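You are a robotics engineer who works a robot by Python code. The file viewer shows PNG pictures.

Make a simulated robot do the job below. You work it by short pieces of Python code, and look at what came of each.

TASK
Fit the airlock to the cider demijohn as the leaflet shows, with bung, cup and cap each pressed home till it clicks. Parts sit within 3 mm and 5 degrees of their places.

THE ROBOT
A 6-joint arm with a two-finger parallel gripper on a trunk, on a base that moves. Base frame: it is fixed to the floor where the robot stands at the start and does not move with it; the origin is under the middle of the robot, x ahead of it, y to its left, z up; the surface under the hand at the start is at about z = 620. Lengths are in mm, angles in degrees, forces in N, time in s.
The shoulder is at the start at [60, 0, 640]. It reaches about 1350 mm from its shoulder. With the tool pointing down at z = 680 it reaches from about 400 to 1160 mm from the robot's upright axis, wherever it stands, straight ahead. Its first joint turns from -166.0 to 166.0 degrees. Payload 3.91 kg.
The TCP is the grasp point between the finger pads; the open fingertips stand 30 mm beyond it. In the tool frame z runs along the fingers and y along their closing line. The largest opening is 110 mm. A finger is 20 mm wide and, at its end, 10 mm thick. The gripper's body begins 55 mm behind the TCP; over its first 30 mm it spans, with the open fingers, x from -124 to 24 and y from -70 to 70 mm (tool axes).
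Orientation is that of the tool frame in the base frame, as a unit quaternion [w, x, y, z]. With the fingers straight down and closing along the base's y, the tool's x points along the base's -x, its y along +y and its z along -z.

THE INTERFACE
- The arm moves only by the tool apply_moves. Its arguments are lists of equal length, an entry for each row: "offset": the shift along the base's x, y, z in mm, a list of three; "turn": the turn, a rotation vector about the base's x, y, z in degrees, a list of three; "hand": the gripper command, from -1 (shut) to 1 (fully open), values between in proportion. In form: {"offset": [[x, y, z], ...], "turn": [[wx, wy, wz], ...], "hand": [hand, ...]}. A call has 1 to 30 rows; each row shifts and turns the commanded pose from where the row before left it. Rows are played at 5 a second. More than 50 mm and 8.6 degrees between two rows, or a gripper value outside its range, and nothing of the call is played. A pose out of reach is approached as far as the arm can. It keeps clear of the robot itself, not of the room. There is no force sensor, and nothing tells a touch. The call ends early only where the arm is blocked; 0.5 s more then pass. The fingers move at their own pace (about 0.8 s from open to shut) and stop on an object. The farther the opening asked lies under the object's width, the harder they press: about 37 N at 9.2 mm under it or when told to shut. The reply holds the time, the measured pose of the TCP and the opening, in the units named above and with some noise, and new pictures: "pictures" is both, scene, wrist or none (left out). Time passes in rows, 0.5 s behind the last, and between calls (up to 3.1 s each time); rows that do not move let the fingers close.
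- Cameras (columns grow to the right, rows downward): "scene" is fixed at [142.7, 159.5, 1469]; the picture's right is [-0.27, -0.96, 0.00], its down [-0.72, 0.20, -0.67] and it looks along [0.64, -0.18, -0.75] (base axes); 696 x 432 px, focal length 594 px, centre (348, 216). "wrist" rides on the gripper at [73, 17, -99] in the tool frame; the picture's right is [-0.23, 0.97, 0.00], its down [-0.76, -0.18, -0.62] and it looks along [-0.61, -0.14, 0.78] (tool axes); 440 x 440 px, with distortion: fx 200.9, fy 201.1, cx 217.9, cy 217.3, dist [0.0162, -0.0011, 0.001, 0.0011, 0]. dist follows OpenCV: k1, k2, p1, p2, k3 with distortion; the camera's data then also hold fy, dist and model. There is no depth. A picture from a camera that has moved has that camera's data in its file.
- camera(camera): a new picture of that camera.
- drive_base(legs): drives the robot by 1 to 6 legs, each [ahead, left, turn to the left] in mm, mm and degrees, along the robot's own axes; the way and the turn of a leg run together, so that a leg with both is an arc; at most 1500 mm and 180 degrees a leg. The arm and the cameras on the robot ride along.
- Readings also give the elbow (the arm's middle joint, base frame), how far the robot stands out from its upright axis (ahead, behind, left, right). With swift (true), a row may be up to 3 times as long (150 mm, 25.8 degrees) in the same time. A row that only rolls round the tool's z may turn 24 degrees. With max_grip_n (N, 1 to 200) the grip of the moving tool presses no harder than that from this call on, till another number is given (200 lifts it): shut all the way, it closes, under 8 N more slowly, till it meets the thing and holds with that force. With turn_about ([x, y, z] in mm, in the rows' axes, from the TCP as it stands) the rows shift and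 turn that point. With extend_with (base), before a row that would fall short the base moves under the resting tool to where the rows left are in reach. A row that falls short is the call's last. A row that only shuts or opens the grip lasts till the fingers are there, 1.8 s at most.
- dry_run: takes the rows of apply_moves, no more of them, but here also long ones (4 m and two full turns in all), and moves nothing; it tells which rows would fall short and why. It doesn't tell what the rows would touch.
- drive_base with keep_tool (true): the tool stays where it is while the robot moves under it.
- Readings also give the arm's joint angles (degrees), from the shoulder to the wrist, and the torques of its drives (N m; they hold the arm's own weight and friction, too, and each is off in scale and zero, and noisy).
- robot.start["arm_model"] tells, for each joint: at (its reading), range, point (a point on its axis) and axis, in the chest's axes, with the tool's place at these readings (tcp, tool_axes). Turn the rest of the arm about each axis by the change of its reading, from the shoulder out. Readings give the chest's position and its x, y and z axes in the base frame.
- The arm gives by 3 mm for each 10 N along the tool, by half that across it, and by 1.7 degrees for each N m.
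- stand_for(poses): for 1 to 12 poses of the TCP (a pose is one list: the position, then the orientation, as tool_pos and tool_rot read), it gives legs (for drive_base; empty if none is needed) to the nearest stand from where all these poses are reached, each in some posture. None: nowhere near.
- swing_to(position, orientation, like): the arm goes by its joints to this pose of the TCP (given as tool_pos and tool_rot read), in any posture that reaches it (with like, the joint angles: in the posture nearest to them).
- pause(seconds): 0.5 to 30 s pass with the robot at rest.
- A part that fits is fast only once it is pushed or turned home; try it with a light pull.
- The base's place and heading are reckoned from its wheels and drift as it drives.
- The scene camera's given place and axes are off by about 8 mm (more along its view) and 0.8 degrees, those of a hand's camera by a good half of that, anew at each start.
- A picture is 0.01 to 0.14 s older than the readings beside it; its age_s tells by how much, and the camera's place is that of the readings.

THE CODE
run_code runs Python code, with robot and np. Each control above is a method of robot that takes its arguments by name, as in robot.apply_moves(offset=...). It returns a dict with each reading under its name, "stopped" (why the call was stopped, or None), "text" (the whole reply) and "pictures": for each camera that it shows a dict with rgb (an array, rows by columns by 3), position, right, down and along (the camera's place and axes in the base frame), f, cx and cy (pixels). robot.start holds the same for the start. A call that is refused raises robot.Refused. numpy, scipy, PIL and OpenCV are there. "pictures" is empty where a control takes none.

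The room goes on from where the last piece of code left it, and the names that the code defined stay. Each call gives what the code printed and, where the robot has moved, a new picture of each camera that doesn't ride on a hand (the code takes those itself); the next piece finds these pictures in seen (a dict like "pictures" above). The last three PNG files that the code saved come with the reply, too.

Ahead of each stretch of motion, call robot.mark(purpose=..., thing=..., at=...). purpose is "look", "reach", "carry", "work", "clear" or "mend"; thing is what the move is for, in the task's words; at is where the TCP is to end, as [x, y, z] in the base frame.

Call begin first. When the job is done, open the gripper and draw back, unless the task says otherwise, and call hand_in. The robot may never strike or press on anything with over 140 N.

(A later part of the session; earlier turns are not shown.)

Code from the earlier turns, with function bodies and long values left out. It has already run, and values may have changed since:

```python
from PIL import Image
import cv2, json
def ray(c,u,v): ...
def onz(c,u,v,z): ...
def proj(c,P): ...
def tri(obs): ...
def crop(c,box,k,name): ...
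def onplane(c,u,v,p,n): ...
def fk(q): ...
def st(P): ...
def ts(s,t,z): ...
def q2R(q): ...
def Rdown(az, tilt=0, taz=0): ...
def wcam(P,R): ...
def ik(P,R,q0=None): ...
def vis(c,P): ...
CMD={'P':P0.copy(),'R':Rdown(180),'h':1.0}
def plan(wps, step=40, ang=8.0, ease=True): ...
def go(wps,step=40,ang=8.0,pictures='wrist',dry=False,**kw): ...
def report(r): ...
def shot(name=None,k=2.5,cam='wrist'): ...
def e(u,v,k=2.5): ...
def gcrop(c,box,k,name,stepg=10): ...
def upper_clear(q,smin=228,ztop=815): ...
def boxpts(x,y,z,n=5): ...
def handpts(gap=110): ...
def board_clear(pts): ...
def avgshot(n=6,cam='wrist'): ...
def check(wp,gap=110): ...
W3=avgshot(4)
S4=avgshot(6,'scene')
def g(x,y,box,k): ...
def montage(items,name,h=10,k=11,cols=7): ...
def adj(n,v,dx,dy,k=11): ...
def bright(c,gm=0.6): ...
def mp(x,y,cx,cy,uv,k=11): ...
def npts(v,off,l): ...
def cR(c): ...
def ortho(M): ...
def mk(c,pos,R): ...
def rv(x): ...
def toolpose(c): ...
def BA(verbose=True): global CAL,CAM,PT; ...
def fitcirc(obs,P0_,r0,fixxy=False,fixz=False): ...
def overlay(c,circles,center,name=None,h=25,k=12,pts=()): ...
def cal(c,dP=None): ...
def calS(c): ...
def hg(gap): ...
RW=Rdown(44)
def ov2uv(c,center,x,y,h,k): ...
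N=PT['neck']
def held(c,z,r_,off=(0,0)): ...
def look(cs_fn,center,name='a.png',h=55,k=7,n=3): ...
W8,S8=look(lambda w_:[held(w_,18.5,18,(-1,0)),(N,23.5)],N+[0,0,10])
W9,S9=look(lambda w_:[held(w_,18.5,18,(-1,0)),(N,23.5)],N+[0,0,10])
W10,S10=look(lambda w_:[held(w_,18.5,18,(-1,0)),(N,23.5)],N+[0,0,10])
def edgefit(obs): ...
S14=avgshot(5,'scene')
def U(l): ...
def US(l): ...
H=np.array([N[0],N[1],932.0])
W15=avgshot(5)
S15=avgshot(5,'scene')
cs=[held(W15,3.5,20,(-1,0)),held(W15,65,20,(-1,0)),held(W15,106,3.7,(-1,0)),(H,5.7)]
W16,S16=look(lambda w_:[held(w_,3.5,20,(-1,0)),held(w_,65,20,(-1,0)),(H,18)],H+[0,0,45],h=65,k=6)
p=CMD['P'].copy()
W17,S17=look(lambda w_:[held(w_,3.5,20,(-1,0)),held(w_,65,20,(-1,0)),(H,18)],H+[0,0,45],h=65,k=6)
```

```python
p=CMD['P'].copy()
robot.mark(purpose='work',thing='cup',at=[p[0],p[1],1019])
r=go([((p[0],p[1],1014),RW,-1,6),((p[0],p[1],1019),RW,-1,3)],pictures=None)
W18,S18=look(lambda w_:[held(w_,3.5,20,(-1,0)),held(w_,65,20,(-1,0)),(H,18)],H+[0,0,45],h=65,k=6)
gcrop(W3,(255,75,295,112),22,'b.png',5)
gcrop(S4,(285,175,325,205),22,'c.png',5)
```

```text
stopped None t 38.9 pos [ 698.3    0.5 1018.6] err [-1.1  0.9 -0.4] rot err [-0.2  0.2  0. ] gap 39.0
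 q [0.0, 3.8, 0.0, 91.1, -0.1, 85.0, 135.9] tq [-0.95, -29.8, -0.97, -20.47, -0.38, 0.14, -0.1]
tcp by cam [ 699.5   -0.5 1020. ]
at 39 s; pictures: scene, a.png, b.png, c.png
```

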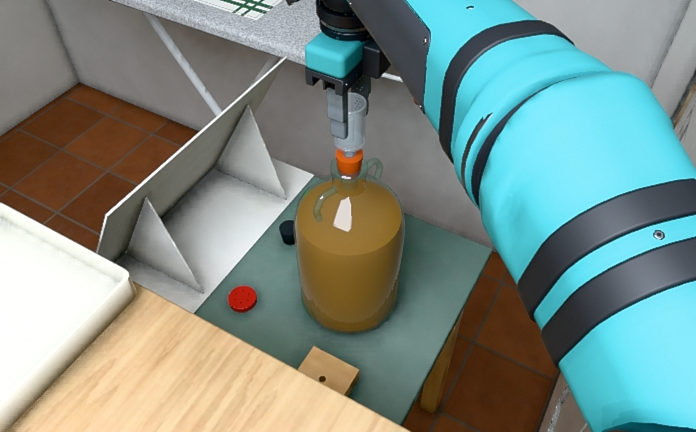

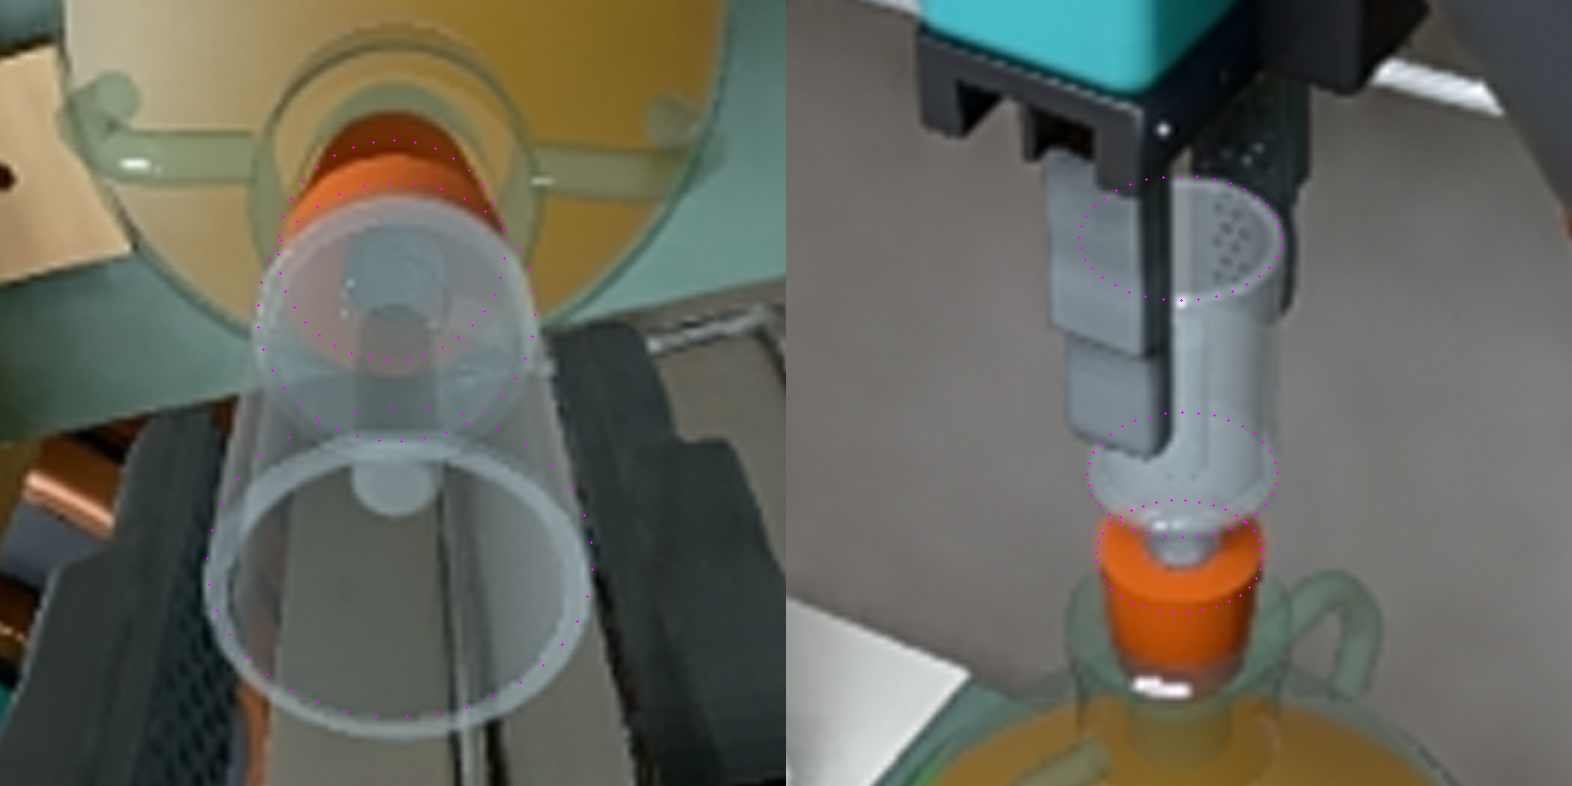

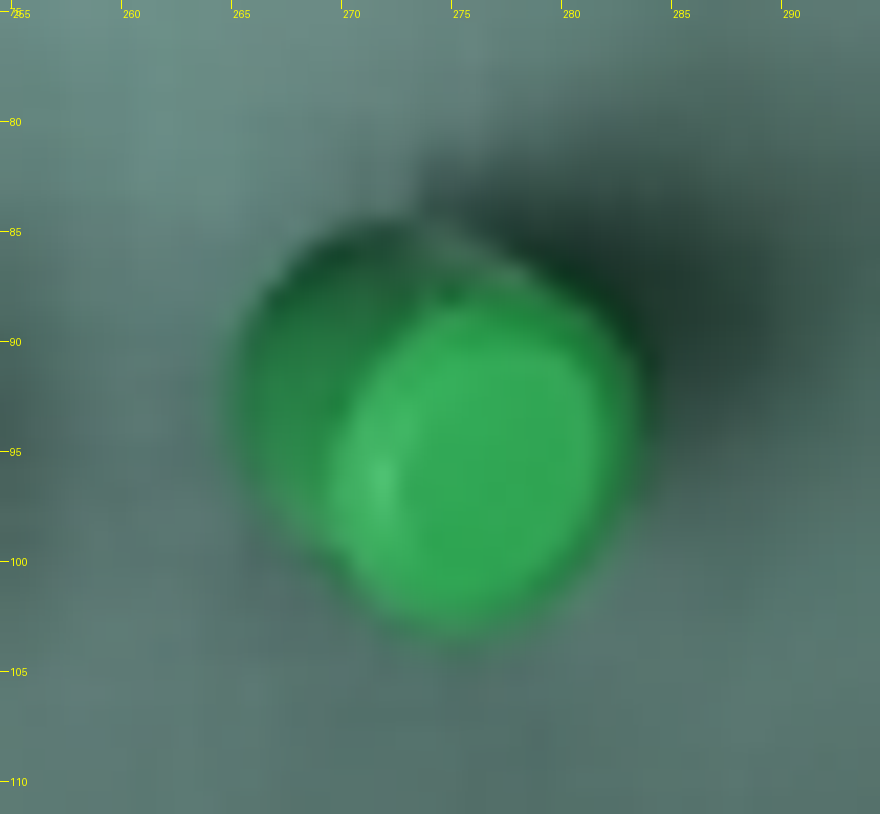

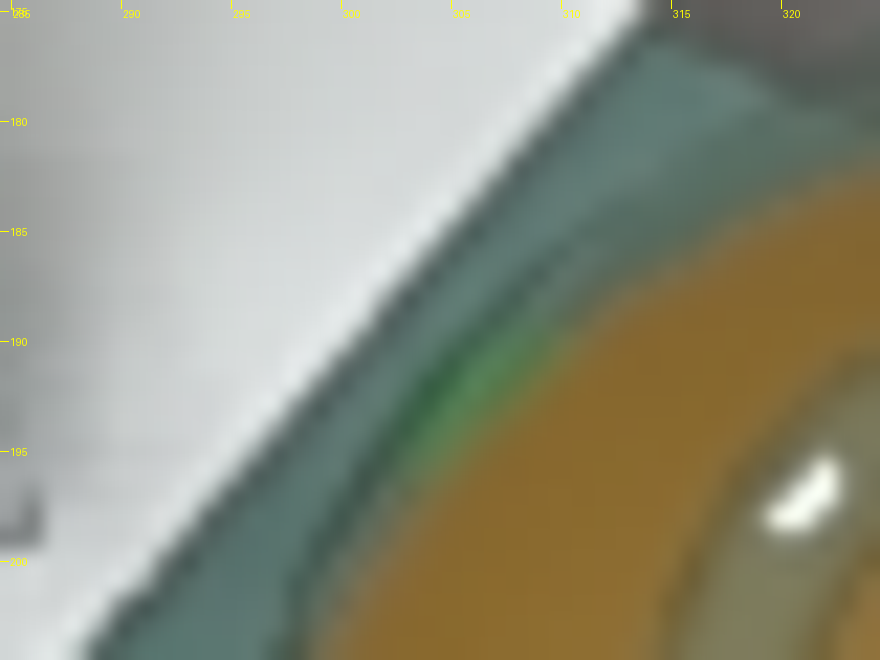

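```python
p=CMD['P'].copy()
robot.mark(purpose='mend',thing='bung',at=[p[0],p[1],1035])
r=go([((p[0],p[1],1035),RW,-1,5.5)],pictures=None)
W19,S19=look(lambda w_:[held(w_,3.5,20,(-1,0)),held(w_,83.5,18,(-1,0)),(N,17.6)],H+[0,0,20],h=55,k=7,n=5)
```

```text
stopped None t 40.0 pos [ 697.8    0.2 1036.5] err [-1.6  0.6  1.5] rot err [-0.2  0.2  0. ] gap 39.0
 q [0.0, 3.8, 0.0, 89.4, -0.1, 86.7, 135.9] tq [-1.27, -29.54, -0.99, -20.42, -0.35, 0.21, -0.13]
tcp by cam [ 699.5    0.9 1035.7]
at 40 s; pictures: scene, a.png
```

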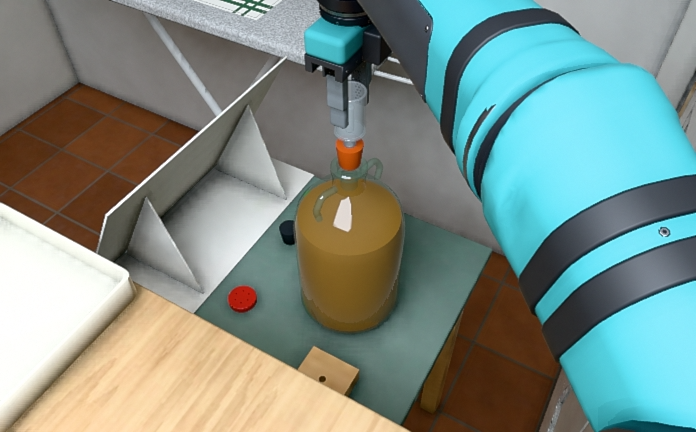

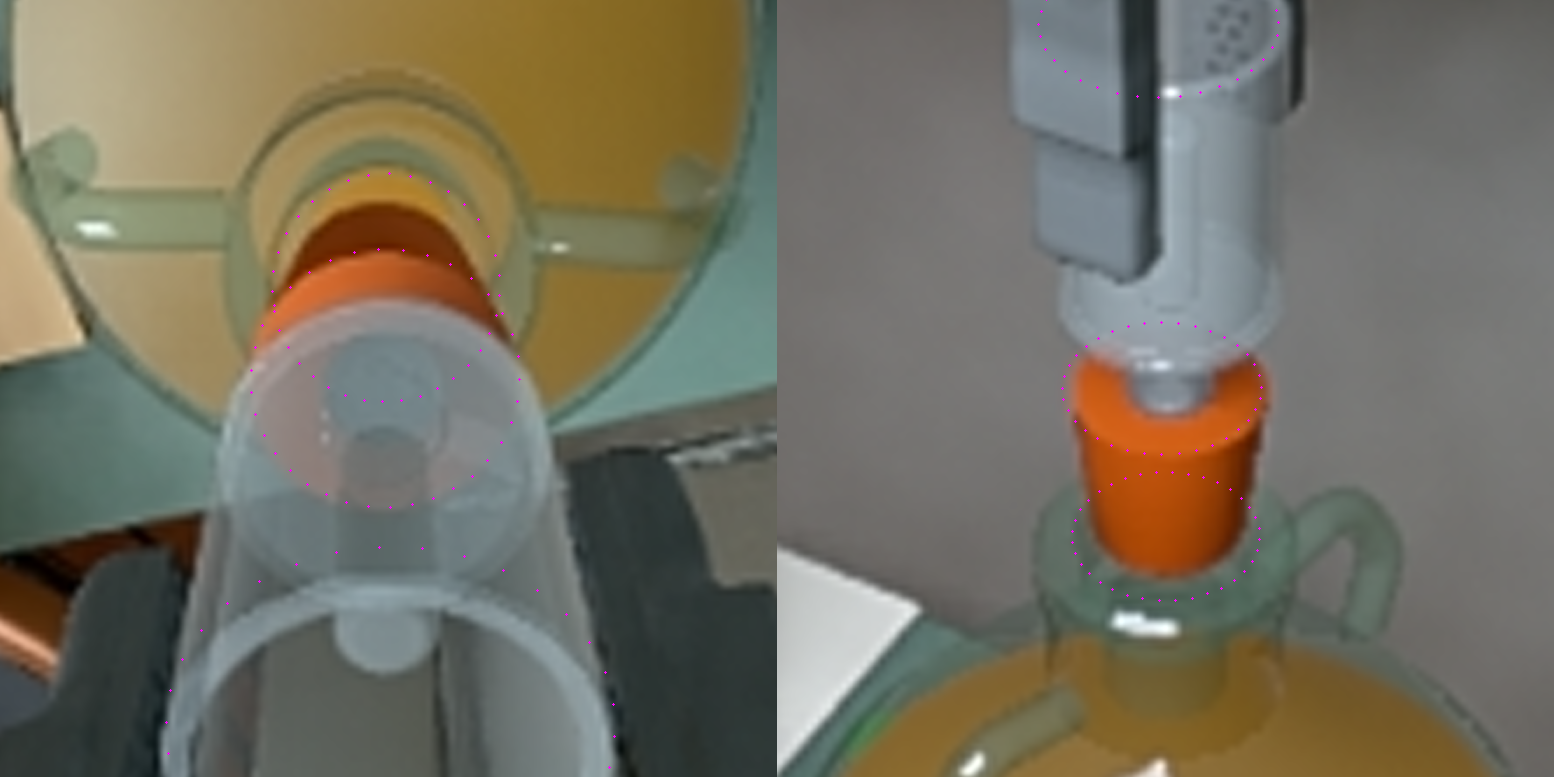

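```python
p=CMD['P'].copy()+[0.3,0.3,0]
robot.mark(purpose='work',thing='bung',at=[p[0],p[1],1014])
r=go([((p[0],p[1],1017),RW,-1,6),((p[0],p[1],997),RW,-1,2.5),((p[0],p[1],997),RW,-1)],pictures=None)
def force(r):
    q=r['joint angles'];t=np.array(r['joint torques'])-np.array([-0.7,-29.9,-0.8,-20.3,-0.35,0.14,-0.14])
    J=np.zeros((7,3))
    for i in(0,1,3,4,5):
        q2=np.array(q,float);q2[i]+=0.1;J[i]=(fk(q2)[0]-fk(q)[0])/np.radians(0.1)/1000
    w_=np.array([1,1,0,1.5,6,6,0]);return -np.linalg.lstsq(J*w_[:,None],t*w_,rcond=None)[0]
print('force on tool',force(r))
W20,S20=look(lambda w_:[held(w_,3.5,20,(-1,0)),held(w_,65,20,(-1,0)),(H,18)],H+[0,0,45],h=65,k=6)
```

```text
stopped None t 42.7 pos [ 698.    -1.  1010.7] err [-1.7 -0.9 13.7] rot err [-0.2 -0.4  0. ] gap 39.4
 q [-0.1, 3.8, 0.0, 92.2, -0.3, 83.4, 136.1] tq [-1.47, -13.25, -0.68, -3.0, 0.23, 1.04, -0.15]
force on tool [ 4.3 -2.4 29.3]
tcp by cam [ 699.8    0.9 1009.2]
at 43 s; pictures: scene, a.png
```

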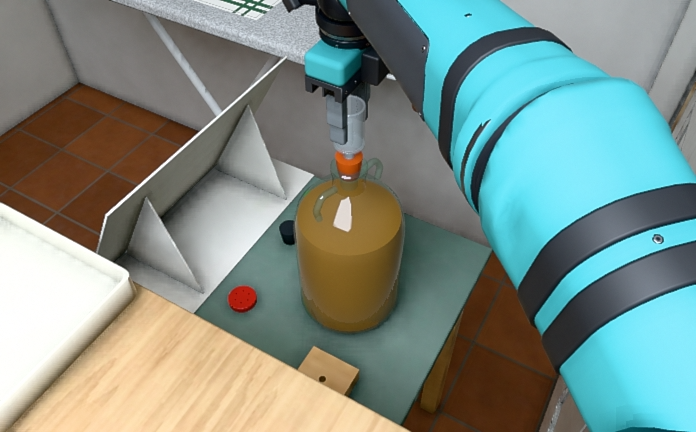

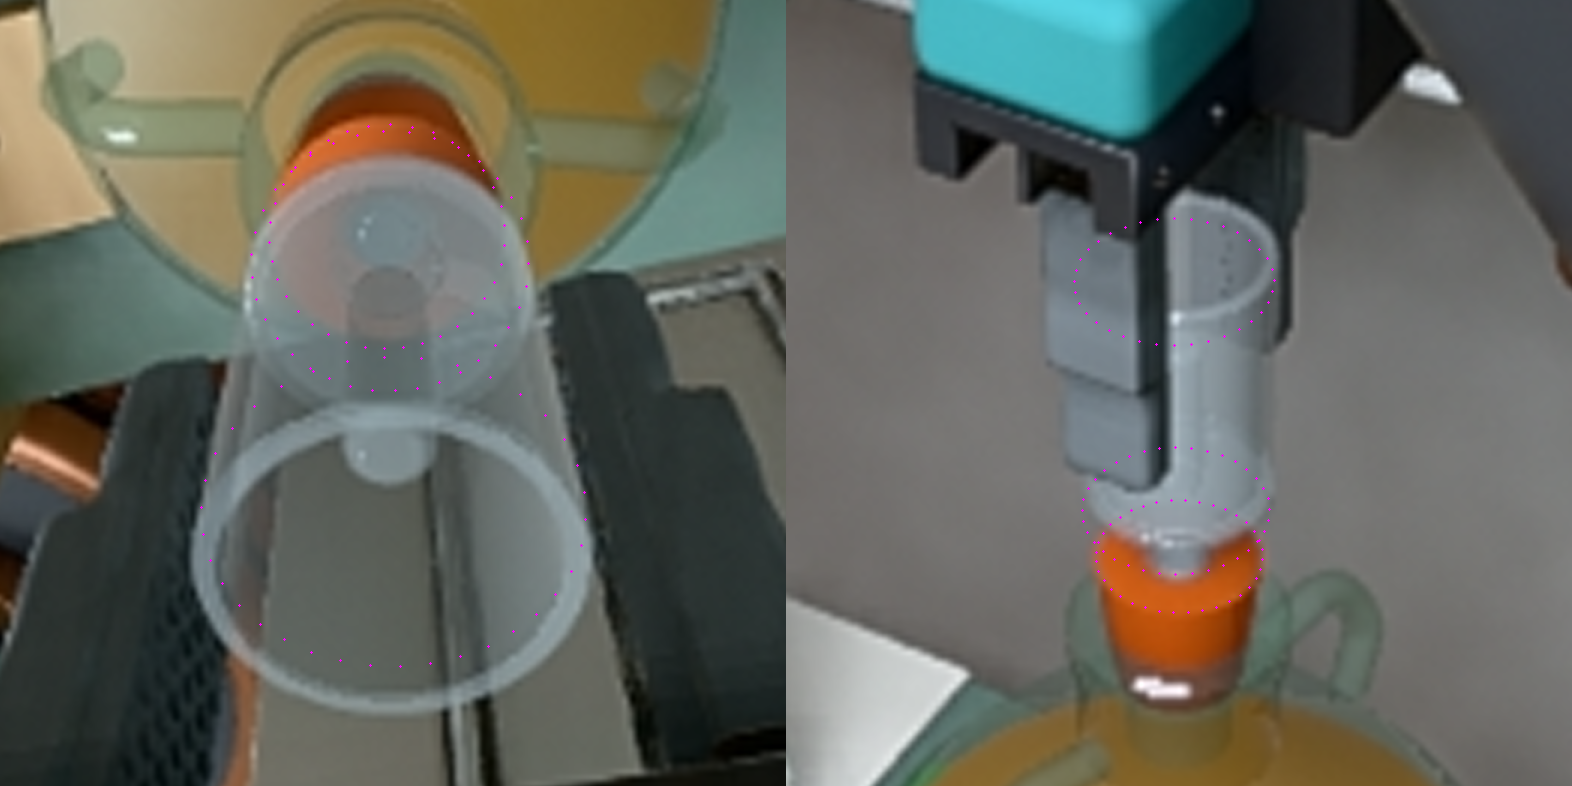

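```python
p=CMD['P'].copy()
robot.mark(purpose='work',thing='bung',at=[p[0],p[1],1012])
r=go([((p[0],p[1],1008),RW,-1,4),((p[0],p[1],1012),RW,-1,1.5)],pictures=None)
print('force on tool',force(r))
W21,S21=look(lambda w_:[held(w_,-1.5,20,(-1,0)),(H,18)],H+[0,0,45],h=65,k=6)
def shift(a,b,box):
    A=cv2.cvtColor(a['rgb'],cv2.COLOR_RGB2GRAY).astype(np.float32);B_=cv2.cvtColor(b['rgb'],cv2.COLOR_RGB2GRAY).astype(np.float32)
    T=A[box[1]:box[3],box[0]:box[2]];Wm=np.float32([[1,0,box[0]],[0,1,box[1]]])
    cc,Wm=cv2.findTransformECC(T,B_,Wm,cv2.MOTION_TRANSLATION,(3,100,1e-5),None,1);return np.round([Wm[0,2]-box[0],Wm[1,2]-box[1],cc],2).tolist()
bb=(333,157,365,171)
for nm,s_ in dict(S14=S14,S16=S16,S17=S17,S18=S18,S20=S20,S21=S21).items(): print(nm,shift(S17,s_,bb))
```

```text
stopped None t 44.3 pos [ 698.4    0.5 1013.4] err [-1.3  0.6  1.4] rot err [-0.3 -0.1  0. ] gap 39.1
 q [-0.2, 3.8, 0.0, 91.9, -0.3, 84.0, 136.1] tq [-1.49, -30.01, -0.66, -20.51, 0.0, 0.59, -0.17]
force on tool [ 1.9 -1.6 -0.3]
tcp by cam [ 699.8    1.4 1013.4]
S14 [-0.16, 0.79, 0.85]
S16 [-0.03, -0.36, 0.99]
S17 [0.0, 0.0, 1.0]
S18 [0.29, -2.19, 0.98]
S20 [-0.13, 0.21, 0.99]
S21 [-0.24, -1.41, 0.98]
at 44 s; pictures: scene, a.png
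```

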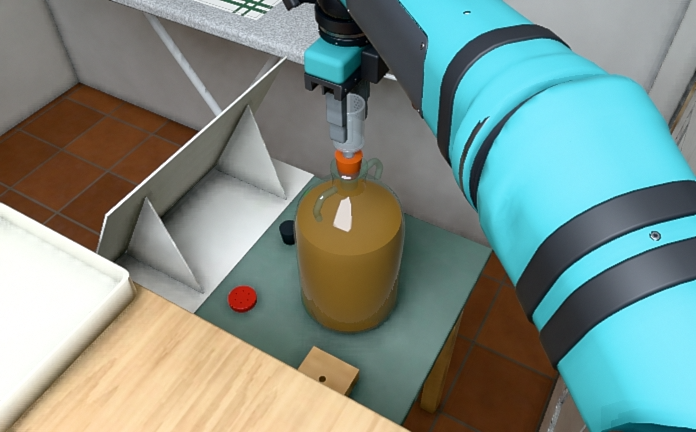

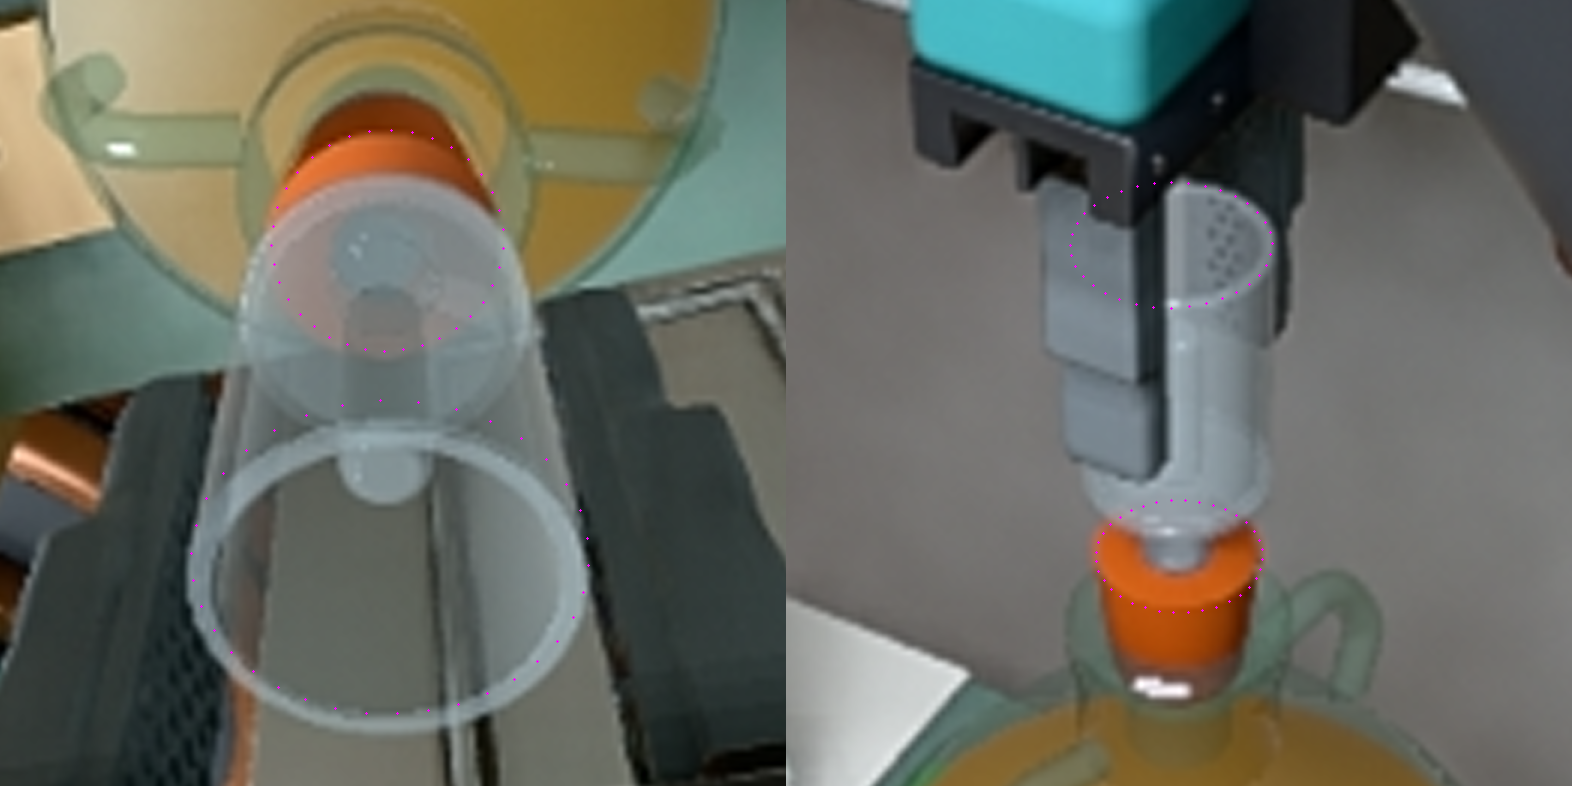

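```python
x,y=699.9,-0.6
robot.mark(purpose='mend',thing='bung',at=[x,y,1044])
r=go([((x,y,1036),RW,-1,12),((x,y,1015),RW,-1,7),((x,y,1009),RW,-1,3),((x,y,1009),RW,hg(46)),((x,y,1044),RW,hg(46),18),((x-0.5,y-0.5,1044),RW,hg(30)),((x-0.5,y-0.5,1044),RW,hg(30))],pictures=None)
RIM=np.array([N[0],N[1],1011.3])
W22,S22=look(lambda w_:[(RIM,20),(RIM,17.5),(H,18)],H+[0,0,55],h=65,k=6,n=5)
print(shift(S17,S22,bb))
bb2=(336,167,362,183)
for nm,s_ in dict(S8=S8,S9=S9,S10=S10,S14=S14,S15=S15,S16=S16,S17=S17,S18=S18,S20=S20,S21=S21,S22=S22).items():
    a=s_['rgb'][172:186,345:353].astype(float).mean(1);print(nm,(a[:,0]-a[:,1]).round().astype(int))
```

```text
stopped None t 47.8 pos [ 698.6    0.3 1044. ] err [-0.8  1.4  0. ] rot err [-0.  -0.3  0. ] gap 38.6
 q [0.0, 3.8, 0.0, 88.6, -0.1, 87.4, 135.9] tq [-0.51, -30.81, -0.75, -20.14, -0.41, 0.24, -0.13]
tcp by cam [ 699.5    1.7 1044.8]
[0.21, -0.84, 0.98]
S8 [30 25 18 13  9  9 12 17 16  8  6 10 14 17]
S9 [30 24 16 10  8  7 12 18 17  9  6 10 15 17]
S10 [30 24 15 10  8  7 12 18 17  9  6 10 15 17]
S14 [94 78 57 38 25 17 17 22 21 12  7 10 15 17]
S15 [94 78 56 38 24 17 17 22 21 12  8 11 15 17]
S16 [94 79 57 38 24 17 17 22 21 12  7 10 15 17]
S17 [95 80 57 38 25 17 17 22 23 15  9 11 15 17]
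S18 [91 76 55 37 23 15 11  9  4  0  2 10 15 17]
S20 [96 83 64 43 27 18 18 24 25 18 11 12 16 17]
S21 [90 75 54 35 23 14 12 11  6  1  2 10 15 17]
S22 [92 77 56 38 24 16 15 17 13  5  4 10 15 17]
at 48 s; pictures: scene, a.png
```

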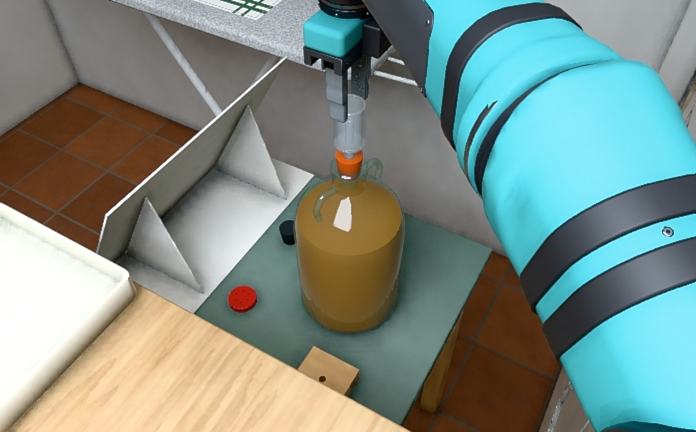

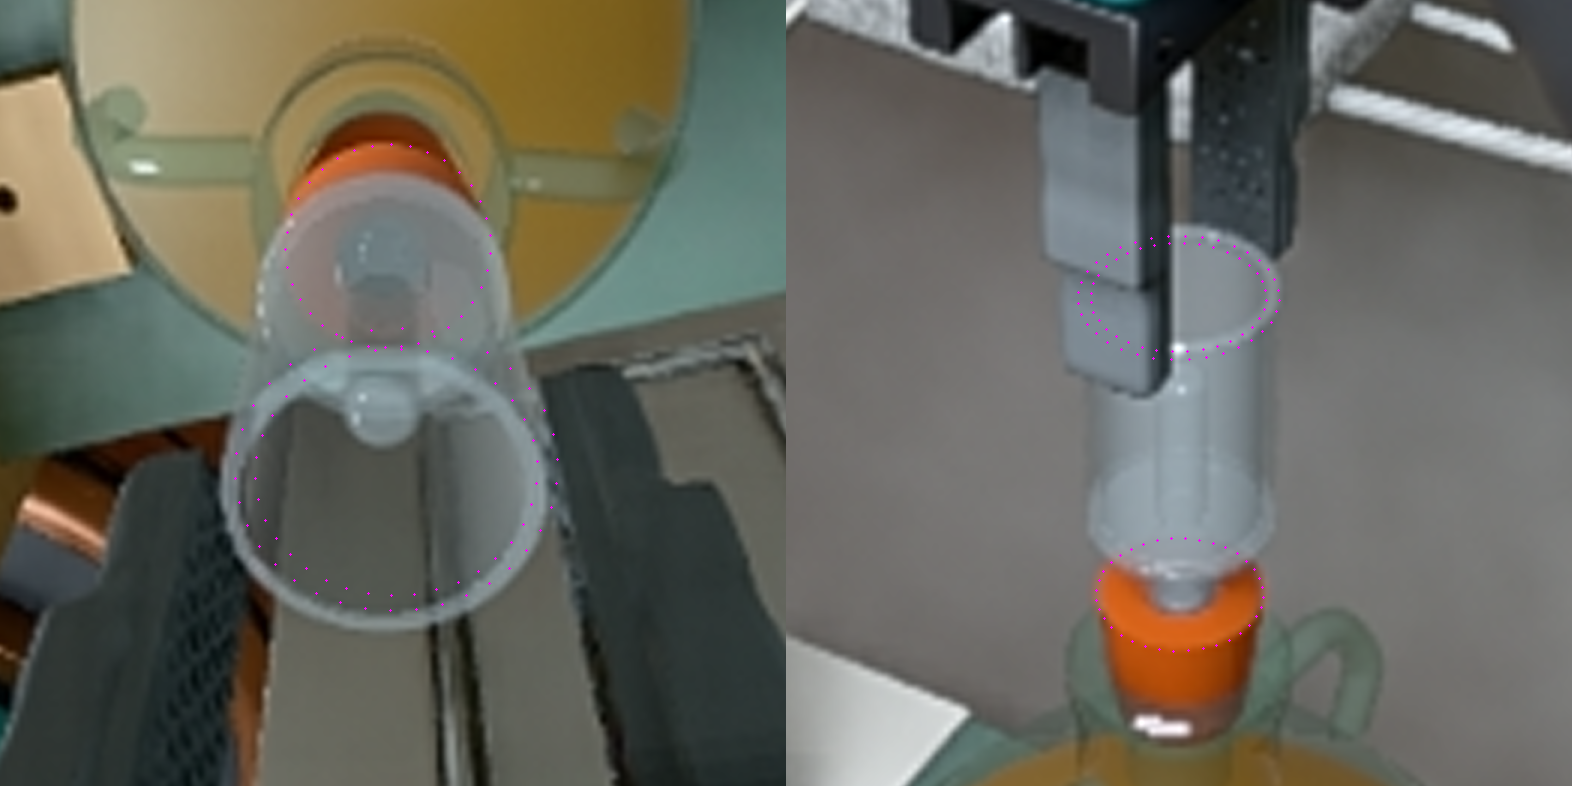

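```python
def edges_row(c,row,u0,u1,fn):
    a=fn(c['rgb'][row,u0:u1].astype(float));lo=np.median(np.r_[a[:2],a[-2:]]);m=len(a)//2
    out=[]
    for rng in (range(0,m),range(len(a)-1,m,-1)):
        rng=list(rng);hi=np.median(a[m-6:m+6]);th=lo+0.4*(hi-lo)
        for i,j in zip(rng[:-1],rng[1:]):
            if a[i]<th<=a[j]: out.append(u0+i+(j-i)*(th-a[i])/(a[j]-a[i]));break
    return out
red=lambda a:a[:,0]-a[:,2]
for nm,s_ in dict(S14=S14,S15=S15,S16=S16,S17=S17,S18=S18,S19=S19,S20=S20,S21=S21,S22=S22).items():
    rows=range(158,170) if nm!='S19' else range(148,160)
    print(nm,np.round(np.mean([np.mean(edges_row(s_,r_,330,368,red)) for r_ in rows]),2))
def strip(c,box,k=10): 
    return np.array(Image.fromarray(c['rgb']).crop(box).resize(((box[2]-box[0])*k,(box[3]-box[1])*k),Image.BICUBIC))
Image.fromarray(np.hstack([strip(s_,(326,88,372,188),8) for s_ in(S16,S17,S20,S22)])).save('a.png')
Image.fromarray(np.hstack([strip(w_,(180,115,264,260),6) for w_ in(W16,W17,W22)])).save('b.png')
```

```text
S14 348.41
S15 348.41
S16 348.4
S17 348.42
S18 348.53
S19 348.78
S20 348.36
S21 348.0
S22 348.6
at 48 s; pictures: a.png, b.png
```

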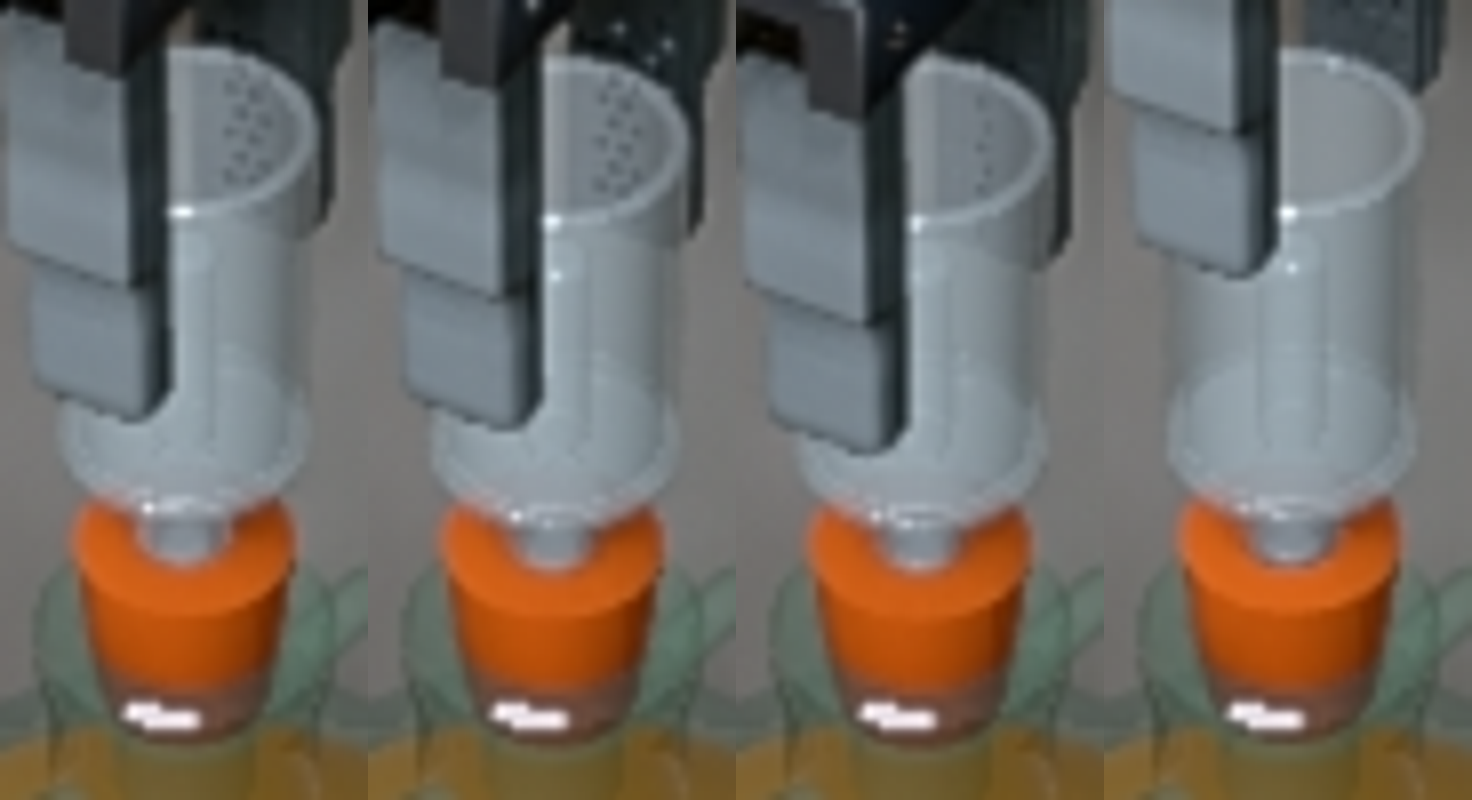

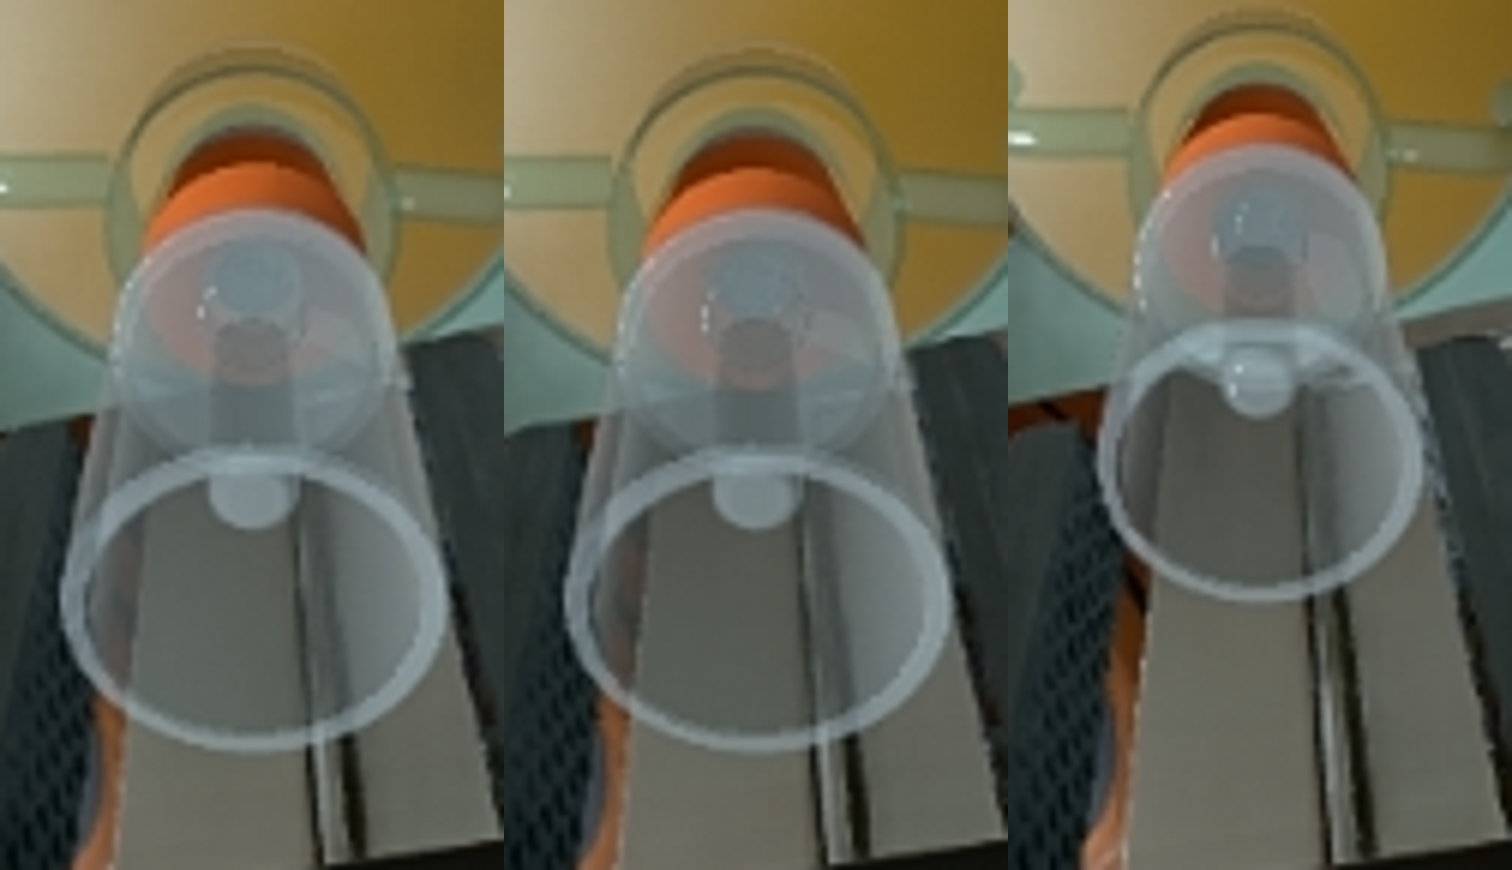

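```python
p=CMD['P'].copy();x,y=p[0]+0.2,p[1]-0.3
robot.mark(purpose='mend',thing='bung',at=[x,y,1047])
r=go([((p[0],p[1],1042.5),RW,CMD['h']),((p[0],p[1],1042.5),RW,hg(46)),((x,y,1048),RW,hg(46)),((x,y,1048),RW,hg(46)),((x,y,1048),RW,hg(46)),((x,y,1048),RW,hg(29))],pictures=None)
def bungstate(s_):
    a=s_['rgb'][172:186,345:353].astype(float).mean(1)
    return (a[:,0]-a[:,1]).round().astype(int)[6:12].tolist(),round(float(np.mean([np.mean(edges_row(s_,r_,330,368,red)) for r_ in range(158,170)])),2),shift(S17,s_,bb)
W23,S23=look(lambda w_:[(RIM,20),(RIM,17.5),(H,18)],H+[0,0,55],h=65,k=6,n=5)
print(bungstate(S23),bungstate(S16))
```

```text
stopped None t 49.5 pos [ 698.7   -0.8 1049. ] err [-0.9  0.6  1. ] rot err [0. 0. 0.] gap 28.7
 q [0.0, 3.8, 0.0, 88.0, -0.1, 88.0, 135.9] tq [-1.49, -29.6, -0.39, -19.56, -0.34, 0.1, -0.14]
tcp by cam [ 698.7   -0.1 1049.4]
([10, 11, 7, 2, 4, 10], 348.32, [-0.1, 0.1, 0.98]) ([17, 22, 21, 12, 7, 10], 348.4, [-0.03, -0.36, 0.99])
at 50 s; pictures: scene, a.png
```

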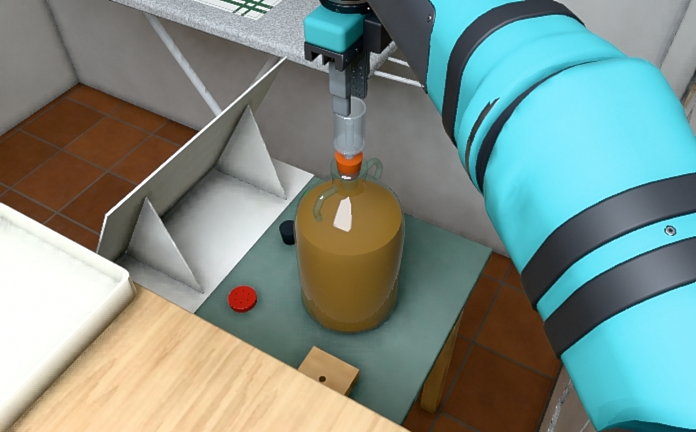

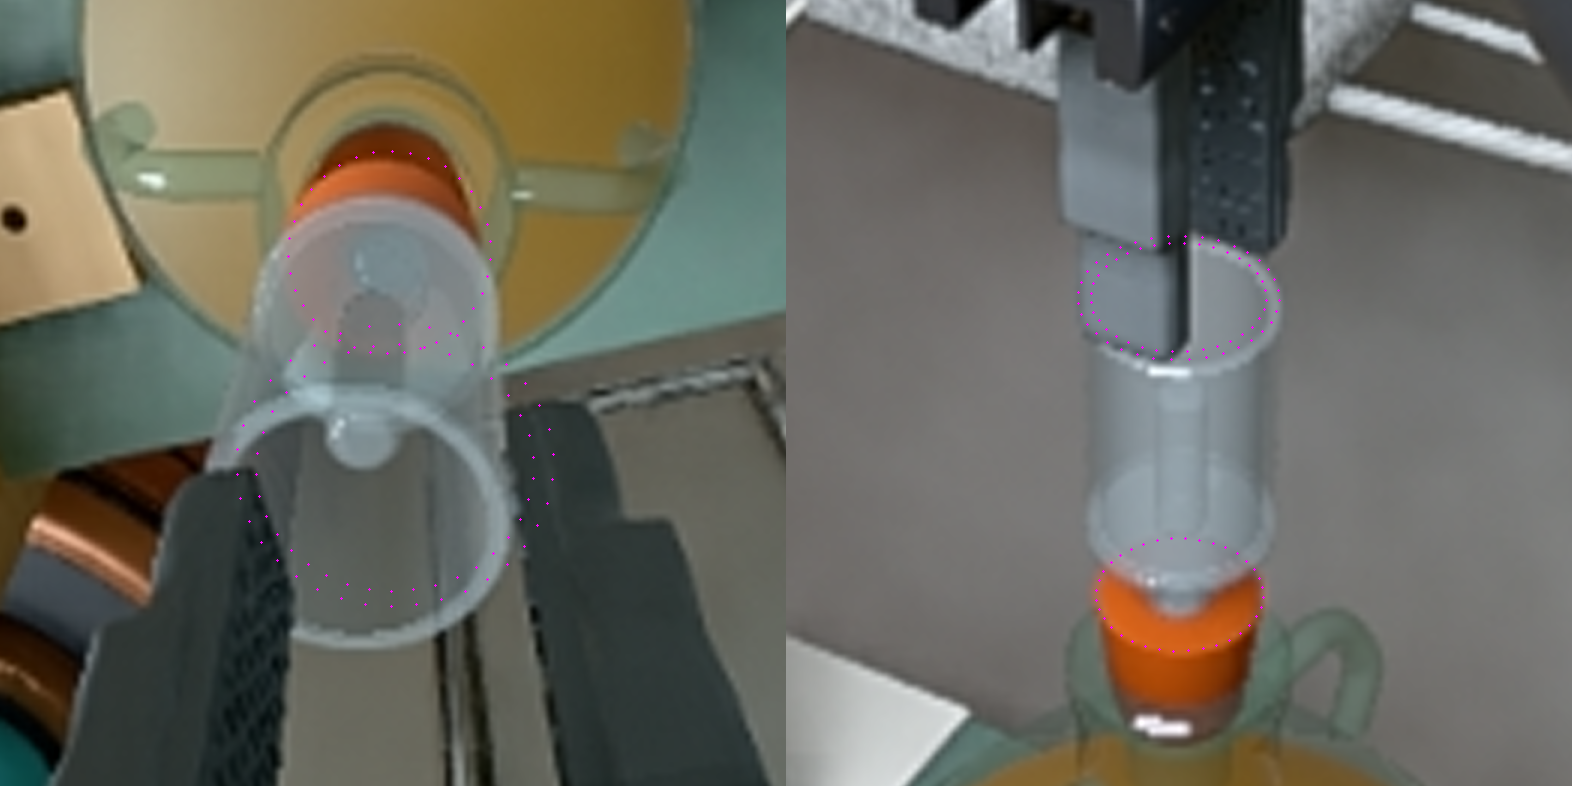

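```python
cw=cal(W23);cs_=calS(S23);cen=H+[0,0,55]
U=lambda l,c=None:[ov2uv(c or cw,cen,x,y,65,6) for x,y in l]
rimw=U([(215,462),(260,412),(310,390),(360,385),(430,400),(485,445),(513,510),(497,575),(450,625),(370,648),(300,640)])
rims=U([(x-786,y) for x,y in [(1281,302),(1262,265),(1215,243),(1262,345),(1220,368),(1175,373),(1120,362),(1090,340)]],cs_)
print(fitcirc([(cw,rimw),(cs_,rims)],[694,0,1013],20))
for z in(1011,1013,1015): print(z,fitcirc([(cw,rimw)],[694,0,z],20,fixz=True),fitcirc([(cs_,rims)],[694,0,z],20,fixz=True))
```

```text
(array([ 691.4,    0.7, 1014.5]), np.float64(20.1), 0.6)
1011 (array([ 689.7,   -0.6, 1011. ]), np.float64(20.1), 0.13) (array([ 696.5,   -0. , 1011. ]), np.float64(21.1), 0.33)
1013 (array([ 690.8,    0. , 1013. ]), np.float64(19.8), 0.13) (array([ 694. ,    0.7, 1013. ]), np.float64(21.0), 0.33)
1015 (array([ 691.9,    0.6, 1015. ]), np.float64(19.5), 0.12) (array([ 691.5,    1.4, 1015. ]), np.float64(20.9), 0.33)
at 50 s; pictures: none, as the robot has not moved
```

```python
RC=Rdown(79);x,y=700.0,-1.2
robot.mark(purpose='mend',thing='cup',at=[x,y,1031])
r=go([((x,y,1049),RC,hg(68)),((x,y,1031),RC,hg(68),9),((x,y,1031),RC,hg(68)),((x,y,1031),RC,hg(56)),((x,y,1031),RC,hg(46)),((x,y,1031),RC,-1)],ang=12,pictures=None)
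print('force',force(r))
RIM=np.array([N[0],N[1],1014])
W24,S24=look(lambda w_:[(RIM,20),(H+[0,0,1.5],18),(N,23.5)],H+[0,0,45],h=65,k=6,n=6)
print(bungstate(S24))
```

```text
stopped None t 52.5 pos [ 698.4    0.7 1031.6] err [-1.6  1.9  0.6] rot err [-0.1  0.3 -0. ] gap 38.8
 q [0.0, 4.0, 0.0, 89.7, -0.1, 86.6, 101.0] tq [-0.81, -30.32, -0.89, -19.7, -0.21, 0.09, -0.15]
force [ 0.  -0.6  0.4]
tcp by cam [ 698.9   -0.  1031.6]
([13, 13, 10, 3, 4, 11], 348.23, [-0.12, -0.86, 0.99])
at 53 s; pictures: scene, a.png
```

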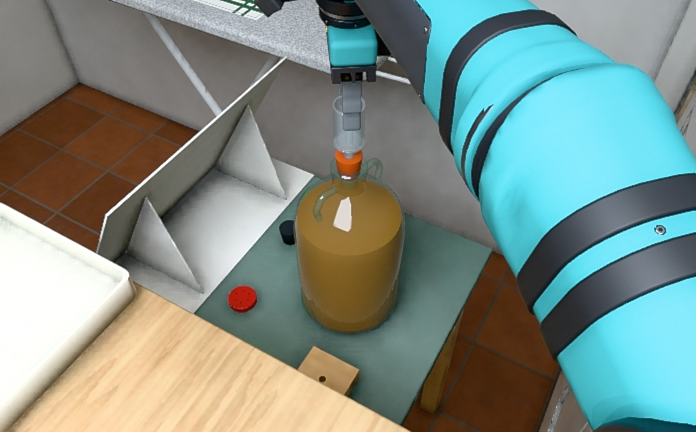

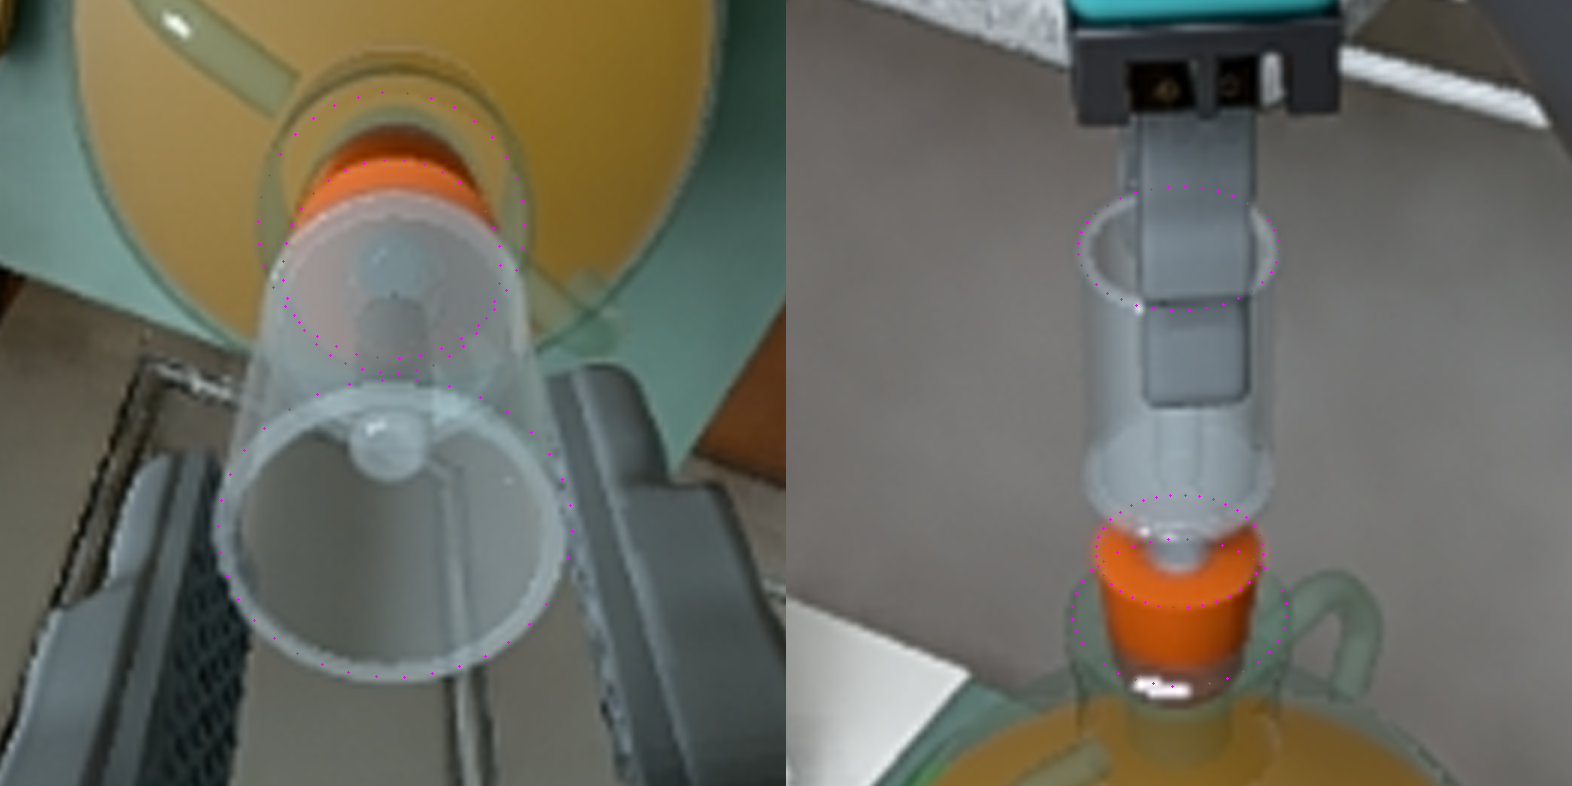

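```python
x,y=700.3,-1.45
robot.mark(purpose='work',thing='bung',at=[x,y,1029])
r=go([((x,y,1030.5),RC,-1),((x,y,1019.5),RC,-1,1.5)],pictures=None)
print('force',force(r))
RIM=np.array([N[0],N[1],1012.3])
W25,S25=look(lambda w_:[(RIM,20),(H,18),(N,23.5)],H+[0,0,45],h=65,k=6,n=6)
print(bungstate(S25))
```

```text
stopped None t 54.5 pos [ 698.7   -0.  1031.4] err [-1.6  1.4 11.9] rot err [-0.2 -0.1  0. ] gap 38.4
 q [0.0, 3.9, 0.0, 89.9, -0.2, 85.8, 101.0] tq [-2.02, -16.35, -0.43, -7.48, -0.06, 0.87, -0.04]
force [ 3.2 -1.5 22.6]
tcp by cam [ 700.5   -0.8 1030.4]
([17, 21, 19, 9, 6, 11], 348.28, [-0.08, -0.47, 0.99])
at 54 s; pictures: scene, a.png
```

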